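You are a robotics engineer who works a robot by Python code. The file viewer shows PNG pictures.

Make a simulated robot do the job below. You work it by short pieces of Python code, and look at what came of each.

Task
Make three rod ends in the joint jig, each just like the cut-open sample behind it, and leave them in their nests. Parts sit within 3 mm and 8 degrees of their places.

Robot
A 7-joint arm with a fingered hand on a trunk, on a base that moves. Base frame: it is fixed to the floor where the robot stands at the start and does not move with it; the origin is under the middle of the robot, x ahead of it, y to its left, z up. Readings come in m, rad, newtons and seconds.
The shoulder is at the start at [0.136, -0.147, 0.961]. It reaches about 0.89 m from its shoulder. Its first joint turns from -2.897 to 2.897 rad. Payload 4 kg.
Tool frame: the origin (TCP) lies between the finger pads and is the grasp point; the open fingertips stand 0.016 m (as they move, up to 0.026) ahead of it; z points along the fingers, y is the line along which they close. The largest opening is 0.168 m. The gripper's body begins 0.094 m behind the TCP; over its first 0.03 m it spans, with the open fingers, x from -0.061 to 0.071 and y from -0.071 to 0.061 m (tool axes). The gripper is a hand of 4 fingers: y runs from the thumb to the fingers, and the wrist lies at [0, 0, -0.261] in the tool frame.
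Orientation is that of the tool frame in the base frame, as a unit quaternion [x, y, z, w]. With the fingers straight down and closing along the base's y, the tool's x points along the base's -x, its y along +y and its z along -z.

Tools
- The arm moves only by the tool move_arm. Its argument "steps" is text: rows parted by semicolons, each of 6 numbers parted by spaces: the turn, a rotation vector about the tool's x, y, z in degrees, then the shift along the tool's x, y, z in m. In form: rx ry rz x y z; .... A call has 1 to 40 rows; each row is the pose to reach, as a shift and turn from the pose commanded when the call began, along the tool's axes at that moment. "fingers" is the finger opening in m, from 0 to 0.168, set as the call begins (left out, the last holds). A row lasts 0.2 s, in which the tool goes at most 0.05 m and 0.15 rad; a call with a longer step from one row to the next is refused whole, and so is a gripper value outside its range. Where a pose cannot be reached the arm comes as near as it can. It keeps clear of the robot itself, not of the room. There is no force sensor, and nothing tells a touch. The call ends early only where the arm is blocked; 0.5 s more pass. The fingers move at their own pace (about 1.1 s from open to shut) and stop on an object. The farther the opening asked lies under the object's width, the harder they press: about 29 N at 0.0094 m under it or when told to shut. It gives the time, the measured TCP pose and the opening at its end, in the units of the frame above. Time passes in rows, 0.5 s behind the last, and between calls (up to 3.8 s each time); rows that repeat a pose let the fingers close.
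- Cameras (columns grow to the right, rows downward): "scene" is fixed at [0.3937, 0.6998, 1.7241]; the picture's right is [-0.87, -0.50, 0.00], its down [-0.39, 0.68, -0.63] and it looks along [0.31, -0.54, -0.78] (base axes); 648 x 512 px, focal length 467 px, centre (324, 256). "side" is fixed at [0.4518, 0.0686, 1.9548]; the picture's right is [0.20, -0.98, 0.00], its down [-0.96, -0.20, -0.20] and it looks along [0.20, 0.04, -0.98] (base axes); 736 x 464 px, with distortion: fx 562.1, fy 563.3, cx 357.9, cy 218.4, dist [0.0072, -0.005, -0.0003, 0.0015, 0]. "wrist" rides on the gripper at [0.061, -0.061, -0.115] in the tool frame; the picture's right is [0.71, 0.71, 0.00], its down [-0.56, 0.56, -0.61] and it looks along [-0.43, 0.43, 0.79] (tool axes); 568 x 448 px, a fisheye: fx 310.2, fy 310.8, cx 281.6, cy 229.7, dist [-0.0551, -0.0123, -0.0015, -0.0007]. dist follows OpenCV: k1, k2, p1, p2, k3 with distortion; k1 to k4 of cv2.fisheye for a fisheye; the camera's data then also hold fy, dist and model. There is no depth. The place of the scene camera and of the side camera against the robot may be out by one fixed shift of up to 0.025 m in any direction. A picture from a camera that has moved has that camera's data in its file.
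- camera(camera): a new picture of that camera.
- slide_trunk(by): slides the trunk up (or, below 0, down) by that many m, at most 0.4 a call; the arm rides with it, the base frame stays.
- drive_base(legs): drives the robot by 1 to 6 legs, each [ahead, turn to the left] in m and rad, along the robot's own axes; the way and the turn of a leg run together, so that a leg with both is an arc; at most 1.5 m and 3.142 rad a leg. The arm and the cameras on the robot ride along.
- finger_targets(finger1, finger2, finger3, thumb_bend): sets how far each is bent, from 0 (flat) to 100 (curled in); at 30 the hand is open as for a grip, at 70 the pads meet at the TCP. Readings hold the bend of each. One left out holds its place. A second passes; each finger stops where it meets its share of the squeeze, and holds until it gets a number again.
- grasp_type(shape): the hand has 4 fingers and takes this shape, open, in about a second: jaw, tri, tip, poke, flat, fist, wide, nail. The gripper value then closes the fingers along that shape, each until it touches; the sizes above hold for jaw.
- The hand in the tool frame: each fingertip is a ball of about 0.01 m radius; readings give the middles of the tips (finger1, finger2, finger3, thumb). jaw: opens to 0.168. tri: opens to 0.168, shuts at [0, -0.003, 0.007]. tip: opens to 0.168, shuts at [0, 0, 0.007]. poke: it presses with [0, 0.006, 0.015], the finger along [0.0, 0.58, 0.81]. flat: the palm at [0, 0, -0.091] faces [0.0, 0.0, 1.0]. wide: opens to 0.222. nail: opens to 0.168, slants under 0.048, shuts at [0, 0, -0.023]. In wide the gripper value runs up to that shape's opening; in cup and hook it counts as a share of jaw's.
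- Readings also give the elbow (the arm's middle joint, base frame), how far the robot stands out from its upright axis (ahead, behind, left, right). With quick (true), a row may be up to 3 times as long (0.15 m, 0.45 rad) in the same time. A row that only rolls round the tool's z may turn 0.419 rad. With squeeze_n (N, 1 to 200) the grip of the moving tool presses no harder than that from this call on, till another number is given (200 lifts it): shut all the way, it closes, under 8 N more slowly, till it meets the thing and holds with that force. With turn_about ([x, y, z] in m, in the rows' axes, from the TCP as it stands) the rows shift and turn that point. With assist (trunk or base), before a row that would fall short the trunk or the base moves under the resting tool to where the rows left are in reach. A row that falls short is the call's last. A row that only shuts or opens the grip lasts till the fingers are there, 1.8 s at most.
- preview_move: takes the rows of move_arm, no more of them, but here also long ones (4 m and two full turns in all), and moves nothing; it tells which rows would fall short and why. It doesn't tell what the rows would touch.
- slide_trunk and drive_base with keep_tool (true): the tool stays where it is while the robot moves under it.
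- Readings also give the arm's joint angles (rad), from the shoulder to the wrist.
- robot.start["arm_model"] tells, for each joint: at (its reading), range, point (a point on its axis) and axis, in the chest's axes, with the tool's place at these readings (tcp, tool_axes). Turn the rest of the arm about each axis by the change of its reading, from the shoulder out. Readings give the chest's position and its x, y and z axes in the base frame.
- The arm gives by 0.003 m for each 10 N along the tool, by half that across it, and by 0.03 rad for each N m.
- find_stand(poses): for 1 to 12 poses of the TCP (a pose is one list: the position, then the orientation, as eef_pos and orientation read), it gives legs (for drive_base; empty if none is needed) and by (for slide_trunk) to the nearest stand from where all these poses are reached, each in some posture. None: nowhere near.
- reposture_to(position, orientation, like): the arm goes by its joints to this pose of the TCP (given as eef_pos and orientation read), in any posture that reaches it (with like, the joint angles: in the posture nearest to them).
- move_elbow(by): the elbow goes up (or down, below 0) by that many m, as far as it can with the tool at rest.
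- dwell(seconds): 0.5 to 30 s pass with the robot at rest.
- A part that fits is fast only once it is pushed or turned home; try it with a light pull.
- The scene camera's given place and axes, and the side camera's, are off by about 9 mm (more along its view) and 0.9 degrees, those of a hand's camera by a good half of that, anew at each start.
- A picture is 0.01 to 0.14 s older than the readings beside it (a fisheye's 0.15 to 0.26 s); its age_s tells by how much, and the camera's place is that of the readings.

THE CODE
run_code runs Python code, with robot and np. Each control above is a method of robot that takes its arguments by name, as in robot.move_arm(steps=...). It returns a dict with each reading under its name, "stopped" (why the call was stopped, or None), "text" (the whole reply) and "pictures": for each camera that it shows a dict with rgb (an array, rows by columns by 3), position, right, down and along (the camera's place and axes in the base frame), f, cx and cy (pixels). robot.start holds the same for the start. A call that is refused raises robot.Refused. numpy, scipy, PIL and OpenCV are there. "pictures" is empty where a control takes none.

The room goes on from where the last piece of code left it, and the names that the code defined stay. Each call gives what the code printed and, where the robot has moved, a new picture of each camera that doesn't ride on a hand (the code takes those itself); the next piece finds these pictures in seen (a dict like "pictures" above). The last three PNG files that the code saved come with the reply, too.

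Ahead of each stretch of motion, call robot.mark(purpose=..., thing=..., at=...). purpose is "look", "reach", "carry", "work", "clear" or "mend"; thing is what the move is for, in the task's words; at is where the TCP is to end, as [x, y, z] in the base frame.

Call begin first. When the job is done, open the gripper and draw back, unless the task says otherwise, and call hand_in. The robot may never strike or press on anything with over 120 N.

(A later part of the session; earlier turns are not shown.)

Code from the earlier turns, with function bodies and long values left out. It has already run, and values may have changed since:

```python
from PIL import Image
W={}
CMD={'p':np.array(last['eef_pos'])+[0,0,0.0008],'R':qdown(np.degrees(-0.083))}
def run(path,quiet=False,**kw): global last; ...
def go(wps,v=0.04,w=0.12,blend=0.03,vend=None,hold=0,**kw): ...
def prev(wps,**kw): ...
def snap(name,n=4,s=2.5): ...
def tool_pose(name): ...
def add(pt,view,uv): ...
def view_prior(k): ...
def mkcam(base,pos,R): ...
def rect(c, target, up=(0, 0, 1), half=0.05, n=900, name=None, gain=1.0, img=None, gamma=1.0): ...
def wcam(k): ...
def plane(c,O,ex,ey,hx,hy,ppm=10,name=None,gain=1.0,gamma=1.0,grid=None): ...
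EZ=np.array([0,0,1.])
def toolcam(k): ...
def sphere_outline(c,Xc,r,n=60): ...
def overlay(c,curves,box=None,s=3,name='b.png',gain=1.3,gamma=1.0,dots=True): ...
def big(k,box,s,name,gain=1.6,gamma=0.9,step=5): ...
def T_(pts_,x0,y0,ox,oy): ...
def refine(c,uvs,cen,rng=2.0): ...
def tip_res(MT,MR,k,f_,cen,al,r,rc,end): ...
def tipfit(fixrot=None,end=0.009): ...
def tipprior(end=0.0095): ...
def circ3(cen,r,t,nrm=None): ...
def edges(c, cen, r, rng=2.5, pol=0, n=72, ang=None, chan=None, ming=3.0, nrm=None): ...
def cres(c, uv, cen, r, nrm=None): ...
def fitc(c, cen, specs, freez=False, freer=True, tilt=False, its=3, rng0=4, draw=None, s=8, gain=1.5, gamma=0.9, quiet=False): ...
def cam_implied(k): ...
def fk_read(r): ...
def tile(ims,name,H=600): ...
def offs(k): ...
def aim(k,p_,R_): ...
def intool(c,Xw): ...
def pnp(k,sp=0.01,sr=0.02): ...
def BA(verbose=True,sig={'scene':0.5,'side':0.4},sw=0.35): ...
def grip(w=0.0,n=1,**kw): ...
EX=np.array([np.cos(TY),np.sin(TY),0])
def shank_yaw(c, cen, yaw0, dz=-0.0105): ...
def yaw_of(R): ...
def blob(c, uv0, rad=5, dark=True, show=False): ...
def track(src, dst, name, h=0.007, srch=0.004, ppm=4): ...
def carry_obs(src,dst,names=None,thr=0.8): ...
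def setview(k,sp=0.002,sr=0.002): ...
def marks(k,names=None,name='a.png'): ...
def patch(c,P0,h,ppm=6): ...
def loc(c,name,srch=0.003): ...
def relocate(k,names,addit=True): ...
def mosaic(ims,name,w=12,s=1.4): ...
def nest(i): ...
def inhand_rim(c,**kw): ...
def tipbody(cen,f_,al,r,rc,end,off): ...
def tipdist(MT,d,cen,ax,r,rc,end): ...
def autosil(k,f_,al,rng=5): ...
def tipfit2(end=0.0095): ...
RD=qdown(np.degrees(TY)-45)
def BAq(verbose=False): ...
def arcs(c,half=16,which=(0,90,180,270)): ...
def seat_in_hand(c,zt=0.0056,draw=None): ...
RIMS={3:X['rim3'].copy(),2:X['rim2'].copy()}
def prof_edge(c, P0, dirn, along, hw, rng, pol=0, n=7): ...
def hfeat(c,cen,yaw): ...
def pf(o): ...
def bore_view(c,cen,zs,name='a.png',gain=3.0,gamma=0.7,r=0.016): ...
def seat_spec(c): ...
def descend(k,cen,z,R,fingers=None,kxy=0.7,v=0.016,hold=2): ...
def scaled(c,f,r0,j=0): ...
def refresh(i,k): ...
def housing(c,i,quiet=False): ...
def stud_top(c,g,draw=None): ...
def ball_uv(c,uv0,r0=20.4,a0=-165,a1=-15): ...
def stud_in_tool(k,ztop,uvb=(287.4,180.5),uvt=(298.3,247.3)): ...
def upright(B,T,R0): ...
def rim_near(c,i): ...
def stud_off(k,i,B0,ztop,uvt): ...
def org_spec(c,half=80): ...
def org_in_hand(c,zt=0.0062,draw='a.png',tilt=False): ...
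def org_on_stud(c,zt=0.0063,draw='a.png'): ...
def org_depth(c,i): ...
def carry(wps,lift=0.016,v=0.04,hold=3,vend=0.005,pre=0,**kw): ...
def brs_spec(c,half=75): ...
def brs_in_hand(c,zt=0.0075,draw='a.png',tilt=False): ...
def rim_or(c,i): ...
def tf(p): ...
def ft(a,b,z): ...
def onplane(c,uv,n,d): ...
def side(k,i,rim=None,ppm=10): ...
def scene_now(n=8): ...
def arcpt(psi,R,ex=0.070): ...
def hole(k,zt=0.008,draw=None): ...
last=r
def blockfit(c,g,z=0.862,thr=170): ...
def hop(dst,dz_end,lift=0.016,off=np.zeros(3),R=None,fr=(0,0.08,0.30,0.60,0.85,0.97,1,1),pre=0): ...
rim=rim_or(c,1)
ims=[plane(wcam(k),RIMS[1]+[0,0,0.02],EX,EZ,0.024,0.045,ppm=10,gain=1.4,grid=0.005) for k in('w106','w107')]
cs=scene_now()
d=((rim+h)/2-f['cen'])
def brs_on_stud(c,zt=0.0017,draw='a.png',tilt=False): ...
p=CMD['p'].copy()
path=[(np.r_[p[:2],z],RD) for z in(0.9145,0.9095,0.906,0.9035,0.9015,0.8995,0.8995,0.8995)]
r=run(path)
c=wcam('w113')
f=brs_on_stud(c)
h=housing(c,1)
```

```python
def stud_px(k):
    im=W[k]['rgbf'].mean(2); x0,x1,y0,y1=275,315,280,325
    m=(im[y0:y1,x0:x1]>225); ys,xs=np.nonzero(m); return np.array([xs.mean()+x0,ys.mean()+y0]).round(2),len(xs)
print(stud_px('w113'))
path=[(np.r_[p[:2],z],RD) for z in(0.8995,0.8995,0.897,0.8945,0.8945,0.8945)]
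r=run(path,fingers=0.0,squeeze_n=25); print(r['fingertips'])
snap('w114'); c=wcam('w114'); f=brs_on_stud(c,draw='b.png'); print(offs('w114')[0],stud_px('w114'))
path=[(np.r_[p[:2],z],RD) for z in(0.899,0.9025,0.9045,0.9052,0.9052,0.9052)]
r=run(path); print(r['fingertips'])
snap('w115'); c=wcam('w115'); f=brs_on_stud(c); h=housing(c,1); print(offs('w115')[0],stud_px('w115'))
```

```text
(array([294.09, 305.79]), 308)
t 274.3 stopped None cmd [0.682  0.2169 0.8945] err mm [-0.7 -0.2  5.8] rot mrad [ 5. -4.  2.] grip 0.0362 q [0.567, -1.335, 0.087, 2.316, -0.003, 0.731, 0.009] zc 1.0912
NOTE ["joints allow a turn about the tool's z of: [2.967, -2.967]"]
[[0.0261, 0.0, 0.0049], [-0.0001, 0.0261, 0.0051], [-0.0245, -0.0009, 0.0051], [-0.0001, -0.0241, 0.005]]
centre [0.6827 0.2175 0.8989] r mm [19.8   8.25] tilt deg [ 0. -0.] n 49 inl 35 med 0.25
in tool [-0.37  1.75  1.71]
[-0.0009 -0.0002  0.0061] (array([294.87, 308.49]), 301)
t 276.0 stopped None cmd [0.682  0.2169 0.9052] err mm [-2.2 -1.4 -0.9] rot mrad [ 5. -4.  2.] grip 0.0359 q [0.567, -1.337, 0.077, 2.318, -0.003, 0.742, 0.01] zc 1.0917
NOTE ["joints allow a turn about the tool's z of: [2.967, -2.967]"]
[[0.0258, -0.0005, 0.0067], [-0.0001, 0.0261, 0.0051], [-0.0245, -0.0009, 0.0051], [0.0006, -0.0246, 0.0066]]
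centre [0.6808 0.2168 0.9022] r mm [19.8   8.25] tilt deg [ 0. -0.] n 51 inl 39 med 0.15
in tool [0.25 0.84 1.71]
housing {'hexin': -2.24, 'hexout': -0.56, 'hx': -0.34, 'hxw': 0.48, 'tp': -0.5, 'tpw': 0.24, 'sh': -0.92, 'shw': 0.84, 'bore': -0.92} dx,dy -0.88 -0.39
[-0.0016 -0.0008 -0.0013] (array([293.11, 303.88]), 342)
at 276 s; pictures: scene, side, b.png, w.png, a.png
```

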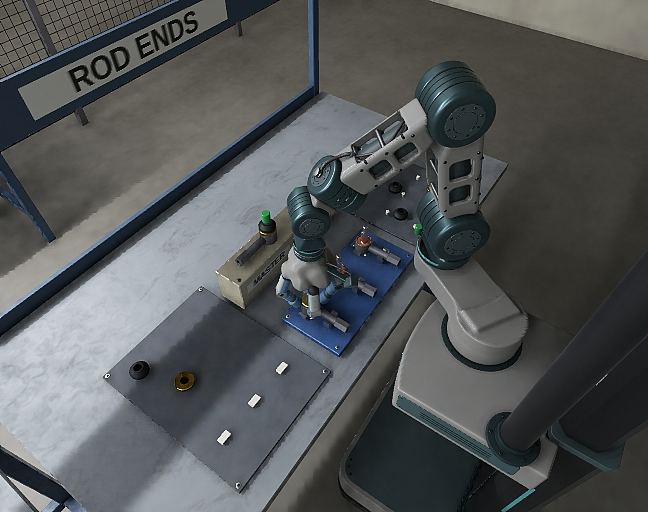

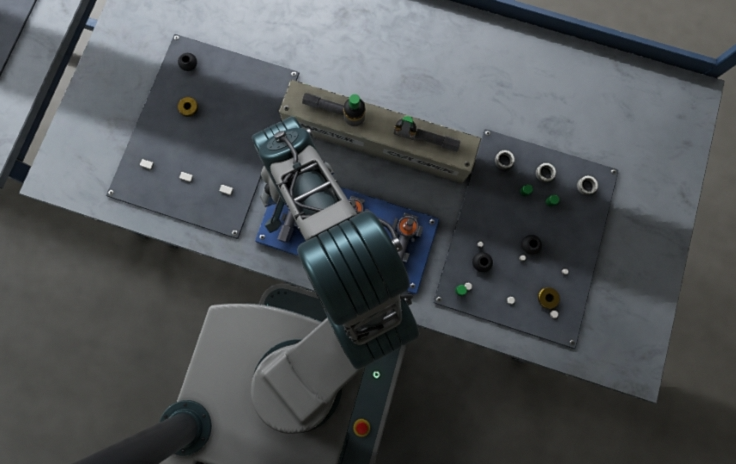

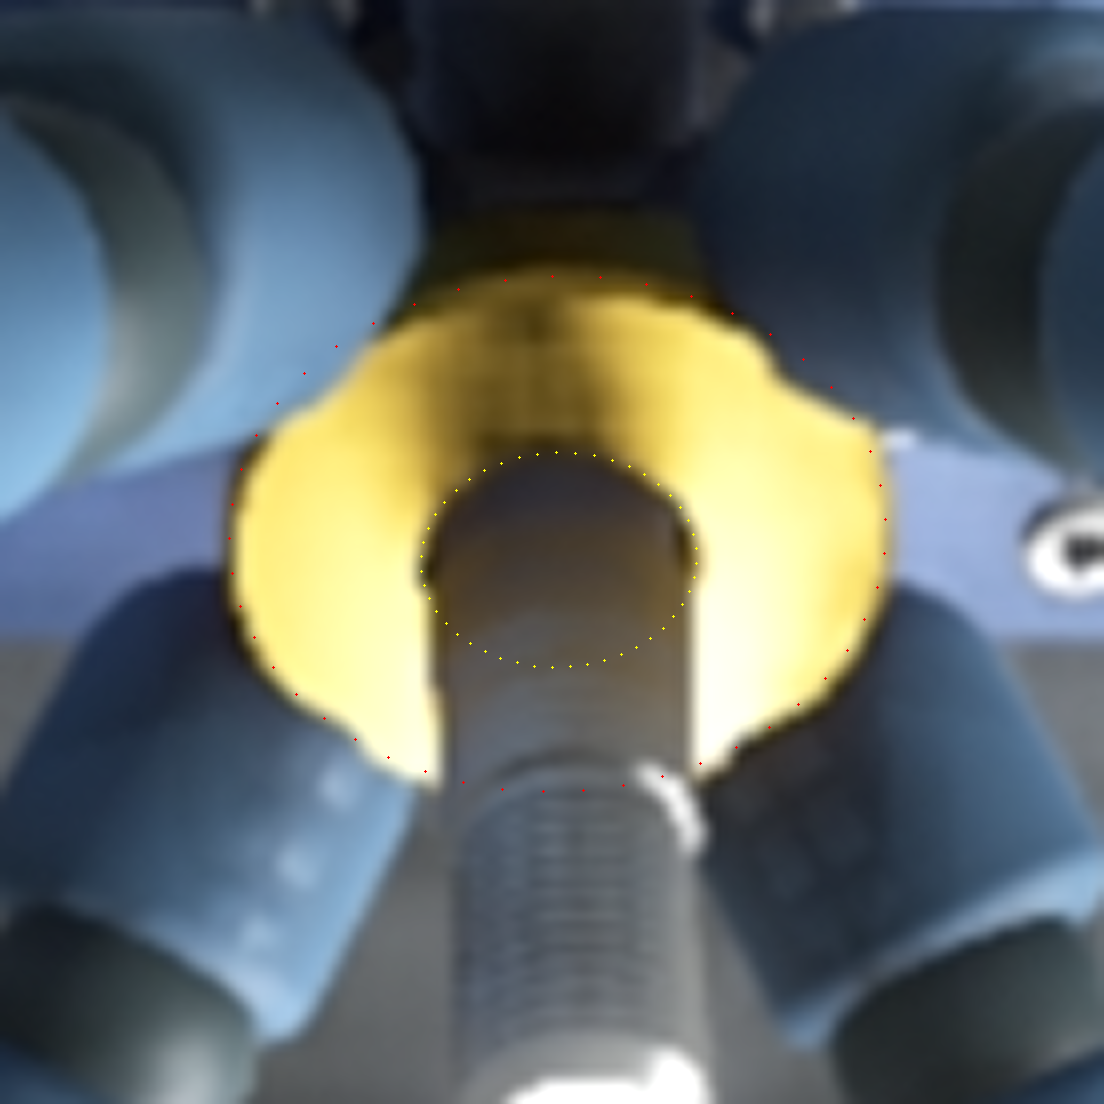

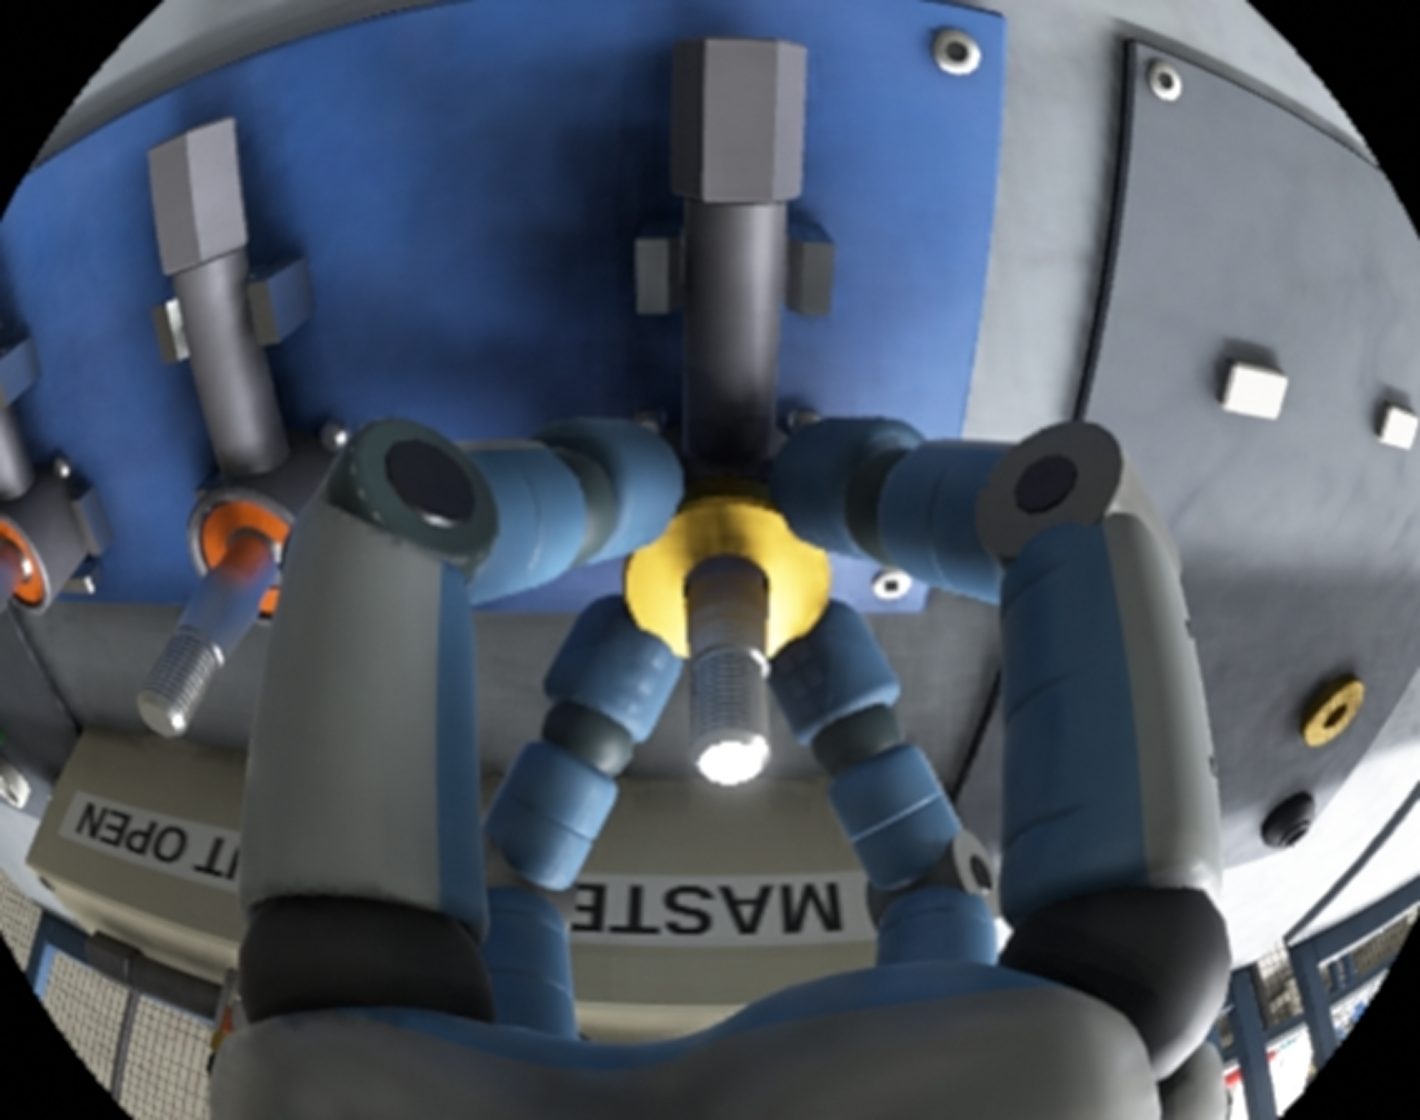

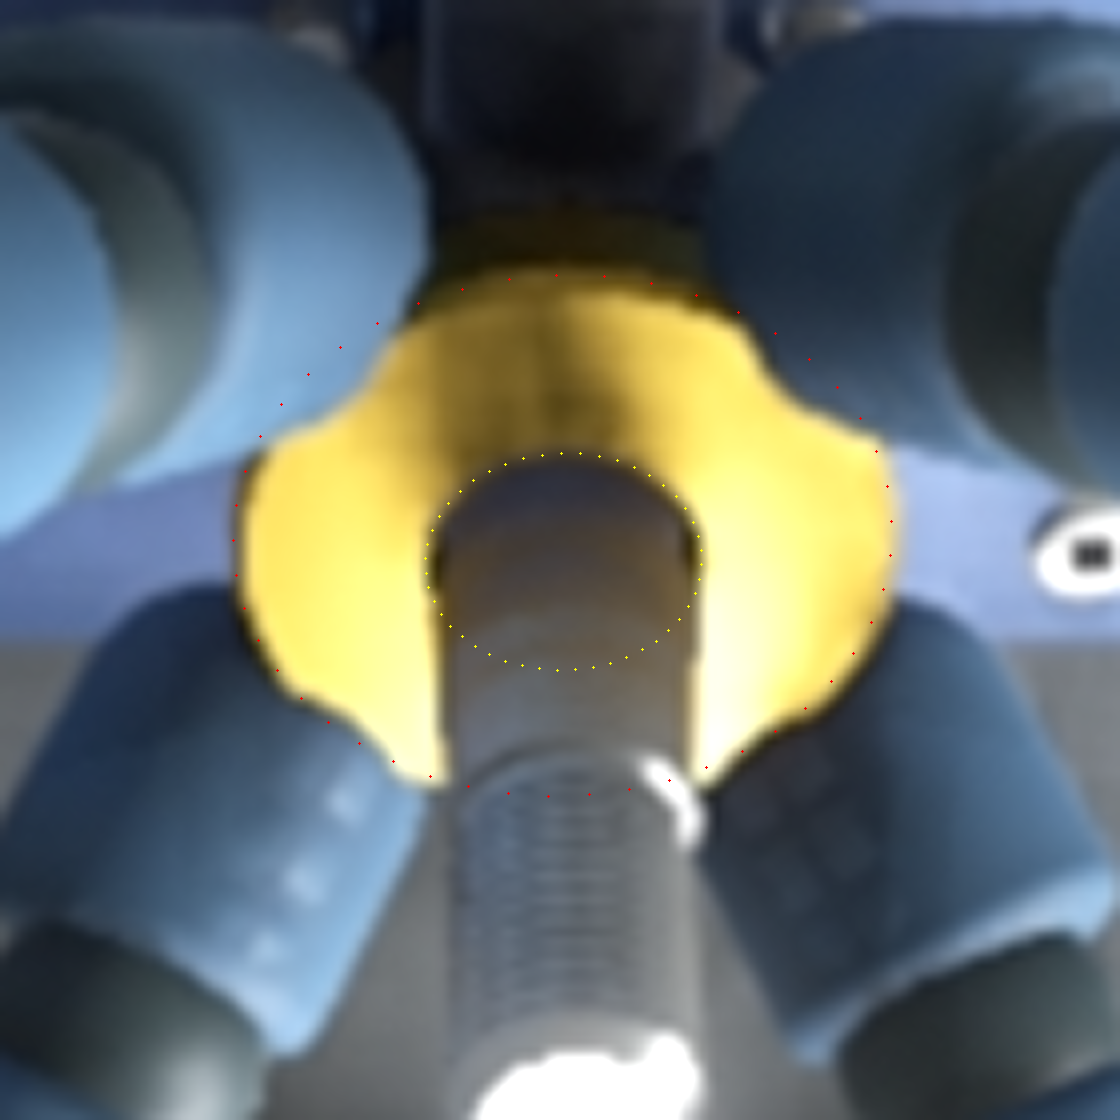

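```python
path=[(np.r_[p[:2],z],RD) for z in(0.907,0.9082,0.9082,0.9082)]
r=run(path); print(r['fingertips'])
snap('w116'); c=wcam('w116'); f=brs_on_stud(c,draw=None); h=housing(c,1); print(offs('w116')[0],stud_px('w116'))
Image.fromarray(np.hstack([big(k,(255,150,330,325),6,None,gain=2.2,gamma=0.7) for k in('w113','w115','w116')])).save('a.png')
Image.fromarray(np.hstack([big(k,(245,5,340,135),6,None,gain=1.5,gamma=0.8) for k in('w113','w115','w116')])).save('b.png')
```

```text
t 277.4 stopped None cmd [0.682  0.2169 0.9082] err mm [-1.6  0.3 -3.2] rot mrad [3. 1. 2.] grip 0.0359 q [0.562, -1.332, 0.075, 2.307, -0.002, 0.757, 0.012] zc 1.0917
NOTE ["joints allow a turn about the tool's z of: [2.967, -2.967]"]
[[0.0258, -0.0005, 0.0067], [-0.0001, 0.0261, 0.0051], [-0.0238, -0.0004, 0.0055], [0.0006, -0.0246, 0.0066]]
centre [0.6813 0.2176 0.9038] r mm [19.8   8.25] tilt deg [ 0. -0.] n 52 inl 40 med 0.19
in tool [0.25 0.89 1.7 ]
housing {'hexin': -1.68, 'hexout': -0.52, 'hx': 0.42, 'hxw': 0.72, 'tp': 0.34, 'tpw': 0.48, 'sh': 0.3, 'shw': 0.0, 'bore': 0.32} dx,dy -0.58 0.39
[-0.0012 -0.0001 -0.0027] (array([294.46, 304.82]), 312)
at 277 s; pictures: scene, side, w.png, a.png, b.png
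```

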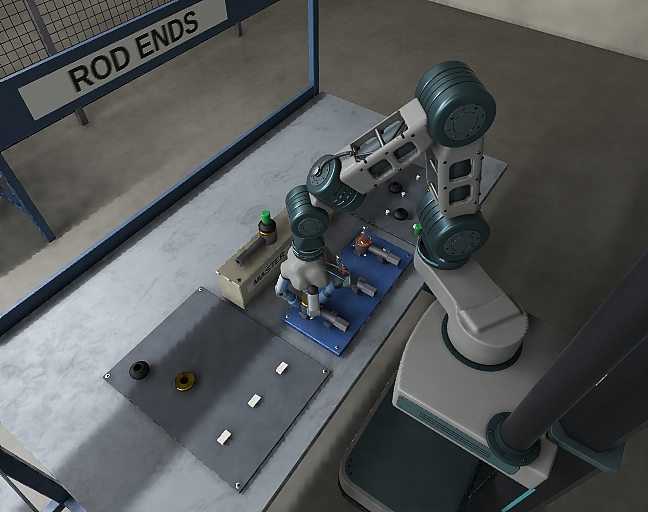

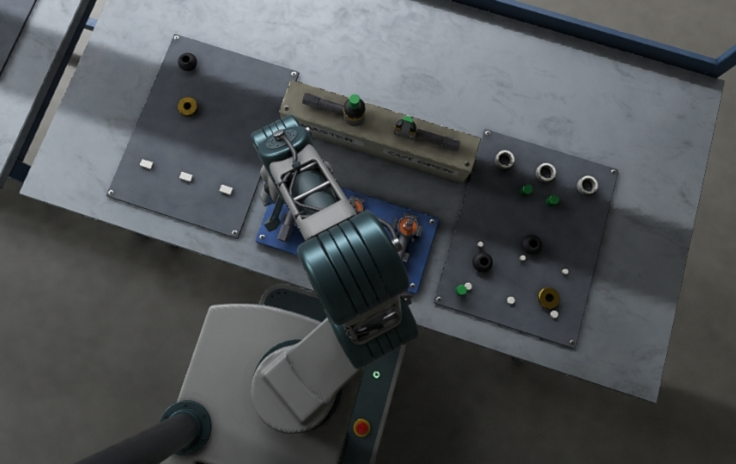

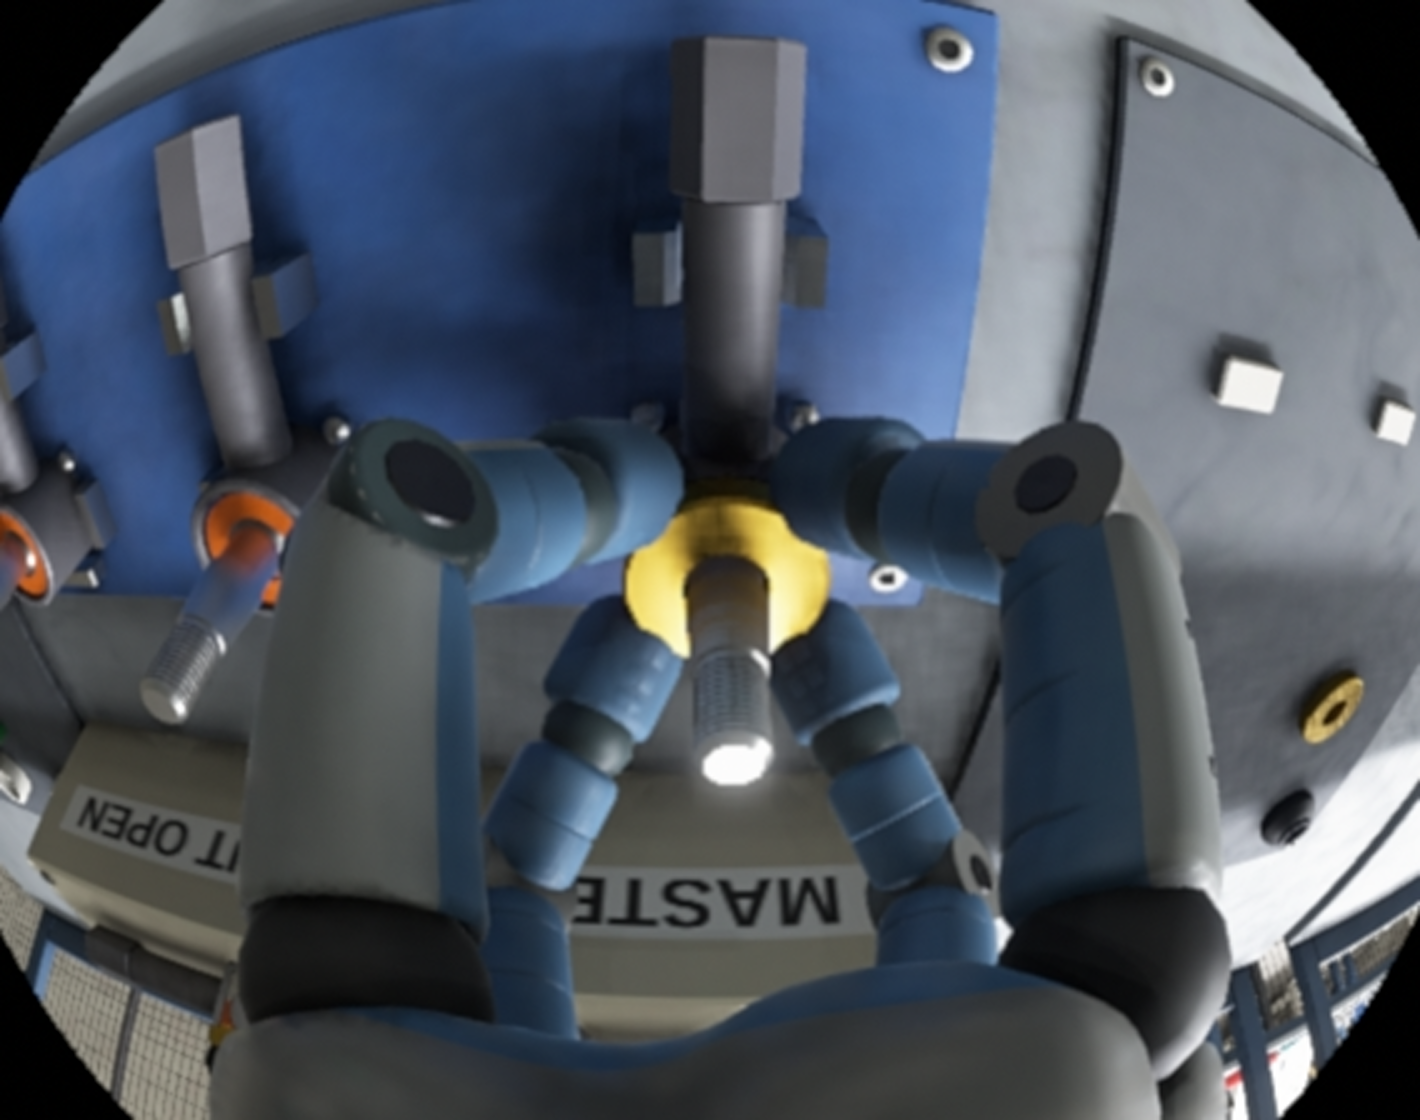

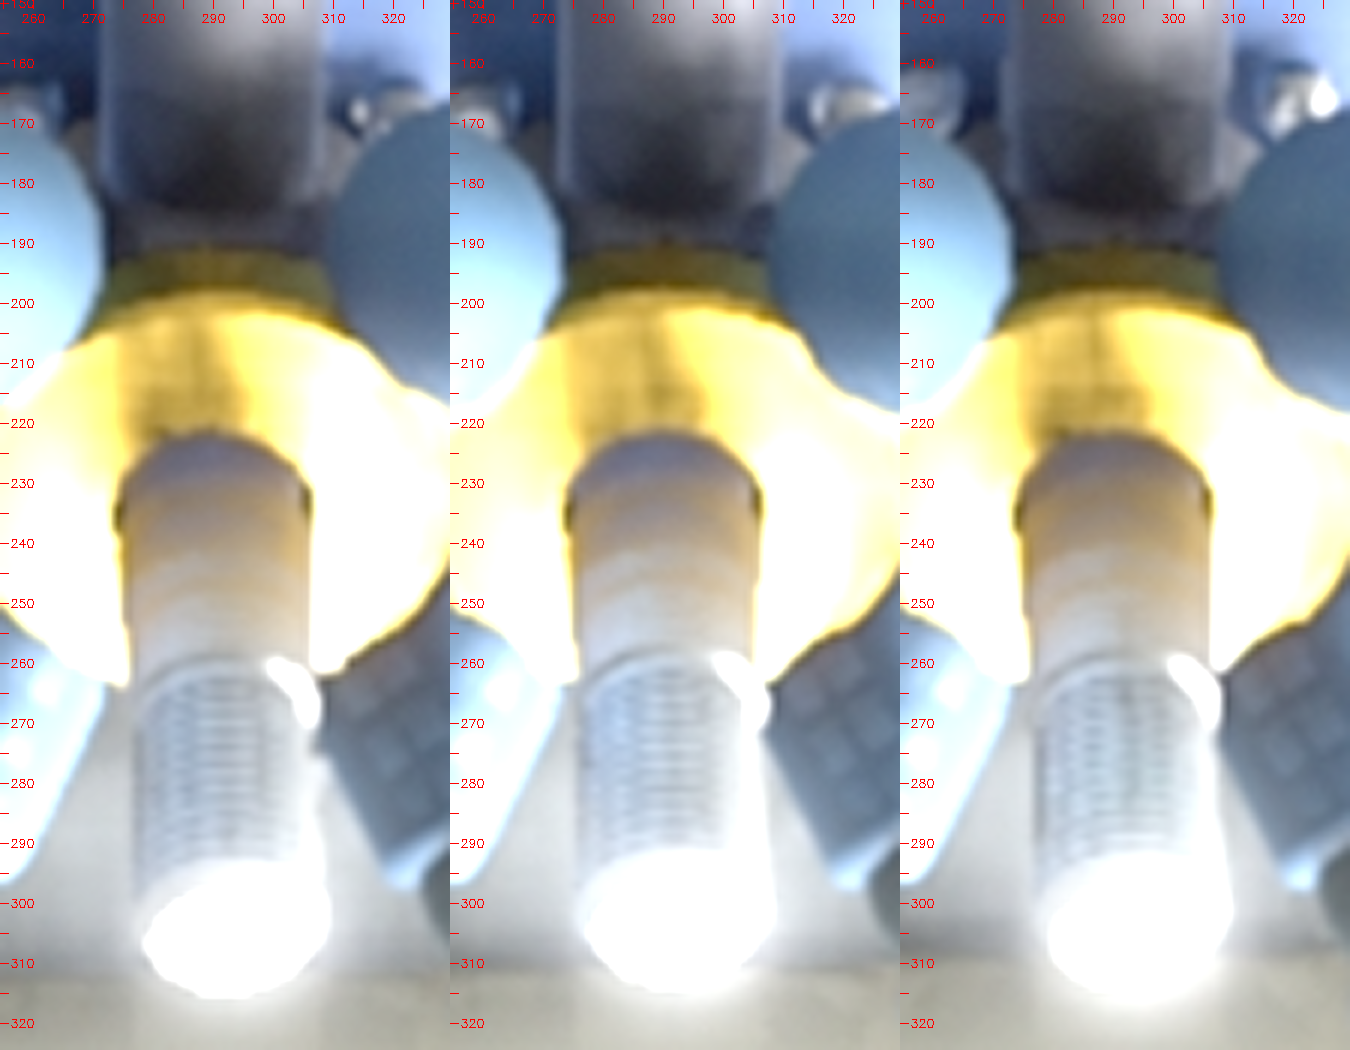

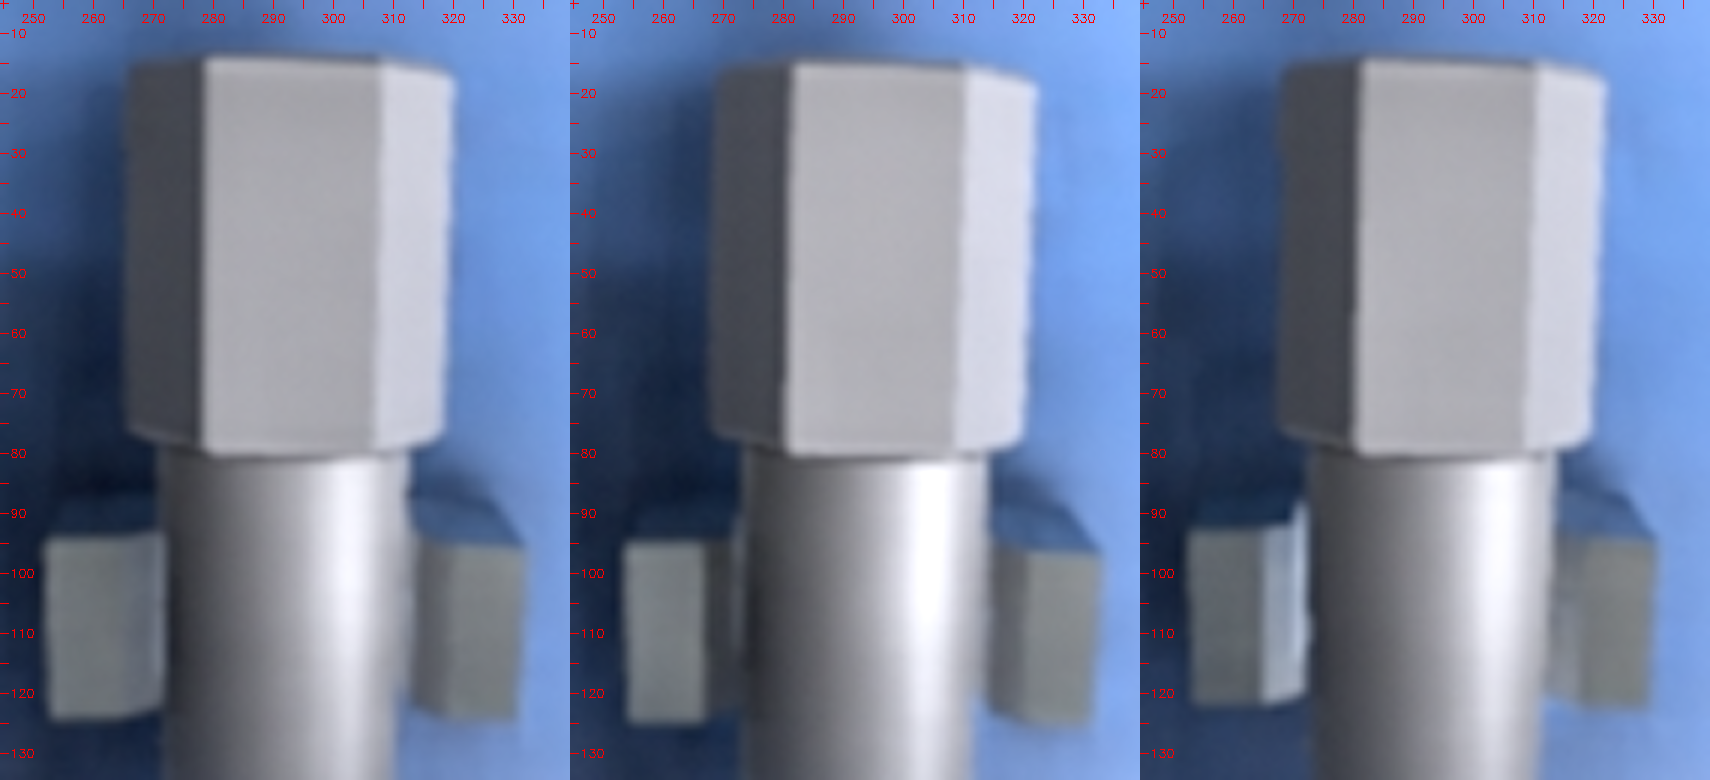

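```python
r=run([(np.r_[p[:2],z],RD) for z in(0.905,0.9025,0.9018,0.9018)])
snap('w117')
r=run([(np.r_[p[:2],z],RD) for z in(0.9018,0.9025,0.905,0.9066,0.9066)],fingers=0.046,squeeze_n=10)
snap('w118'); c=wcam('w118'); zt=c['tool'][0][2]-0.9013; f=brs_on_stud(c,zt=zt,draw='a.png'); h=housing(c,1); print(offs('w118')[0],stud_px('w118'),(tf(h)-tf(f['cen']))*1000)
```

```text
t 278.7 stopped None cmd [0.682  0.2169 0.9018] err mm [ 0.2  0.5 -0.2] rot mrad [3. 1. 2.] grip 0.0355 q [0.562, -1.332, 0.084, 2.314, -0.002, 0.742, 0.01] zc 1.0918
NOTE ["joints allow a turn about the tool's z of: [2.967, -2.967]"]
t 280.5 stopped None cmd [0.682  0.2169 0.9066] err mm [ 0.  -0.3 -1.1] rot mrad [ 4. -2. -0.] grip 0.0454 q [0.562, -1.332, 0.073, 2.311, -0.002, 0.754, 0.012] zc 1.0917
NOTE ["joints allow a turn about the tool's z of: [2.967, -2.967]"]
centre [0.6826 0.2173 0.9013] r mm [19.8   8.25] tilt deg [ 0. -0.] n 49 inl 41 med 0.16
in tool [-0.09  1.11  4.55]
housing {'hexin': -1.04, 'hexout': 0.52, 'hx': 0.22, 'hxw': 0.56, 'tp': 0.18, 'tpw': 0.32, 'sh': -0.56, 'shw': 0.6, 'bore': -0.04} dx,dy 0.26 0.03
[-0.0003 -0.0002 -0.0008] (array([293.64, 299.96]), 310) [[-0.1593  0.6641 -8.    ]]
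at 281 s; pictures: scene, side, w.png, a.png
```

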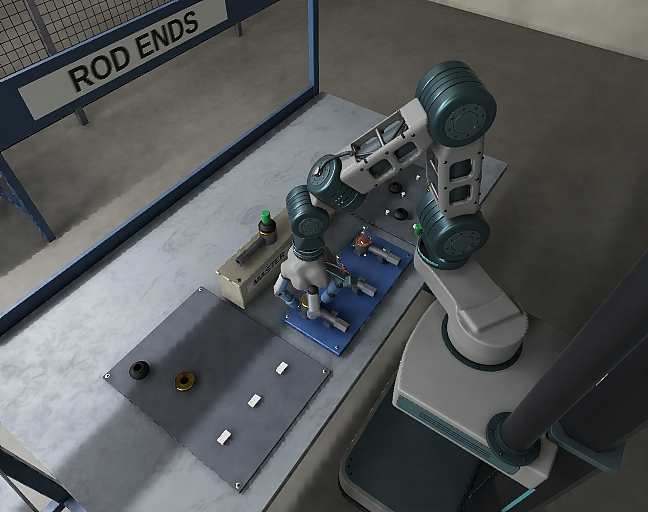

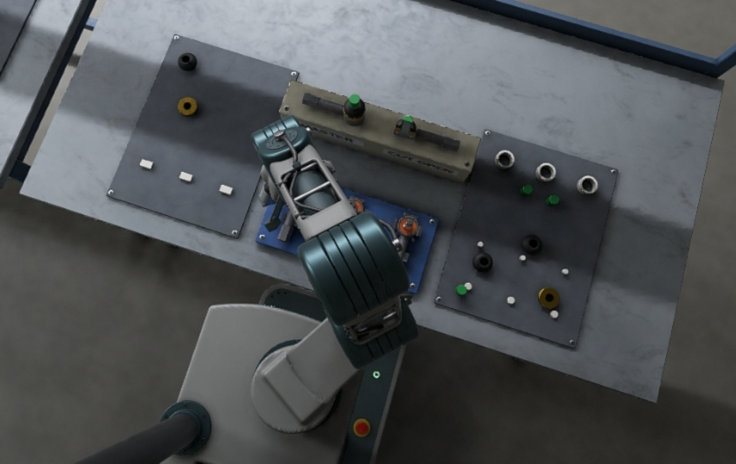

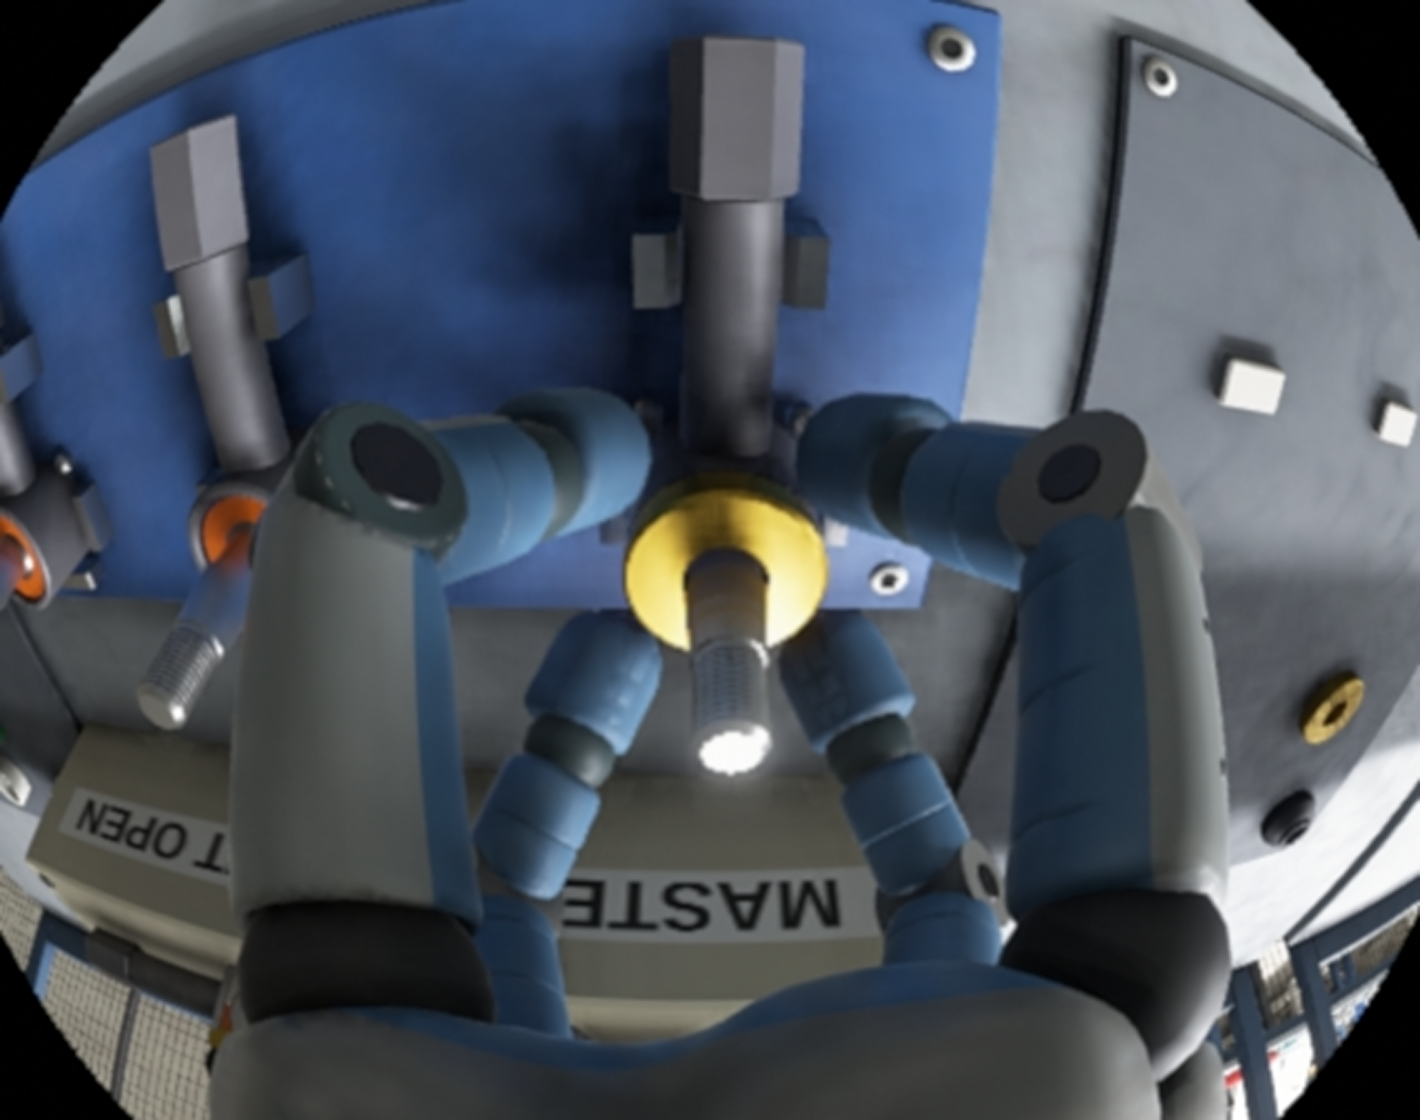

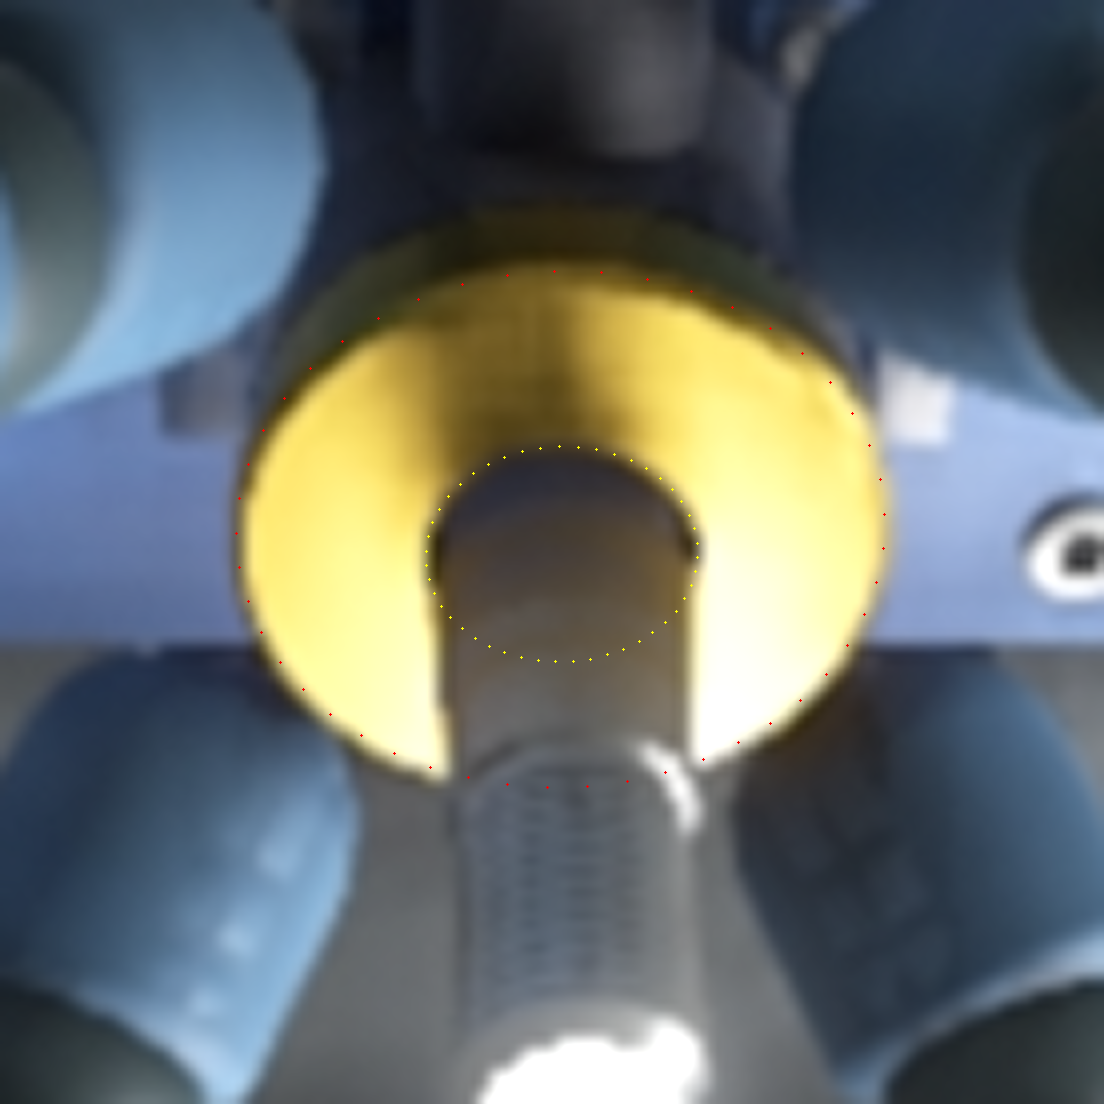

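```python
r=run([(np.r_[p[:2],0.9073],RD)]*3,fingers=0.0,squeeze_n=10); print(r['fingertips'])
snap('w119'); 
r=run([(np.r_[p[:2],z],RD) for z in(0.9095,0.9118,0.9118,0.9118)]); print(r['fingertips'])
snap('w120')
for k in('w119','w120'):
    c=wcam(k); f=brs_on_stud(c,zt=0.0052,draw=None); print(k,c['tool'][0],stud_px(k))
Image.fromarray(np.hstack([big(k,(245,5,340,325),3,None,gain=1.8,gamma=0.75,step=10) for k in('w118','w119','w120')])).resize((1282,1440)).save('a.png')
```

```text
t 282.1 stopped None cmd [0.682  0.2169 0.9073] err mm [-0.5 -0.5 -2.1] rot mrad [ 4. -2. -0.] grip 0.0337 q [0.562, -1.332, 0.072, 2.313, -0.002, 0.754, 0.012] zc 1.0917
NOTE ["joints allow a turn about the tool's z of: [2.967, -2.967]"]
[[0.0272, -0.0001, 0.0063], [-0.0003, 0.0278, 0.0074], [-0.0264, 0.0, 0.0061], [0.0009, -0.0253, 0.007]]
t 283.0 stopped None cmd [0.682  0.2169 0.9118] err mm [ 0.5 -0.4 -1.3] rot mrad [ 2. -1. -0.] grip 0.0334 q [0.56, -1.33, 0.063, 2.306, -0.003, 0.771, 0.01] zc 1.0917
NOTE ["joints allow a turn about the tool's z of: [2.967, -2.967]"]
[[0.0272, -0.0003, 0.0066], [-0.0003, 0.0278, 0.0074], [-0.0264, 0.0, 0.0061], [0.0009, -0.0253, 0.007]]
centre [0.6824 0.2174 0.9004] r mm [19.8   8.25] tilt deg [ 0. -0.] n 51 inl 48 med 0.10
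in tool [0.01 1.45 5.2 ]
w119 [0.6812 0.2165 0.9056] (array([294.27, 298.99]), 314)
centre [0.6822 0.2181 0.905 ] r mm [19.8   8.25] tilt deg [-0. -0.] n 50 inl 44 med 0.20
in tool [0.45 1.08 5.2 ]
w120 [0.6816 0.217  0.9102] (array([297.01, 297.07]), 316)
at 283 s; pictures: scene, side, w.png, a.png
```

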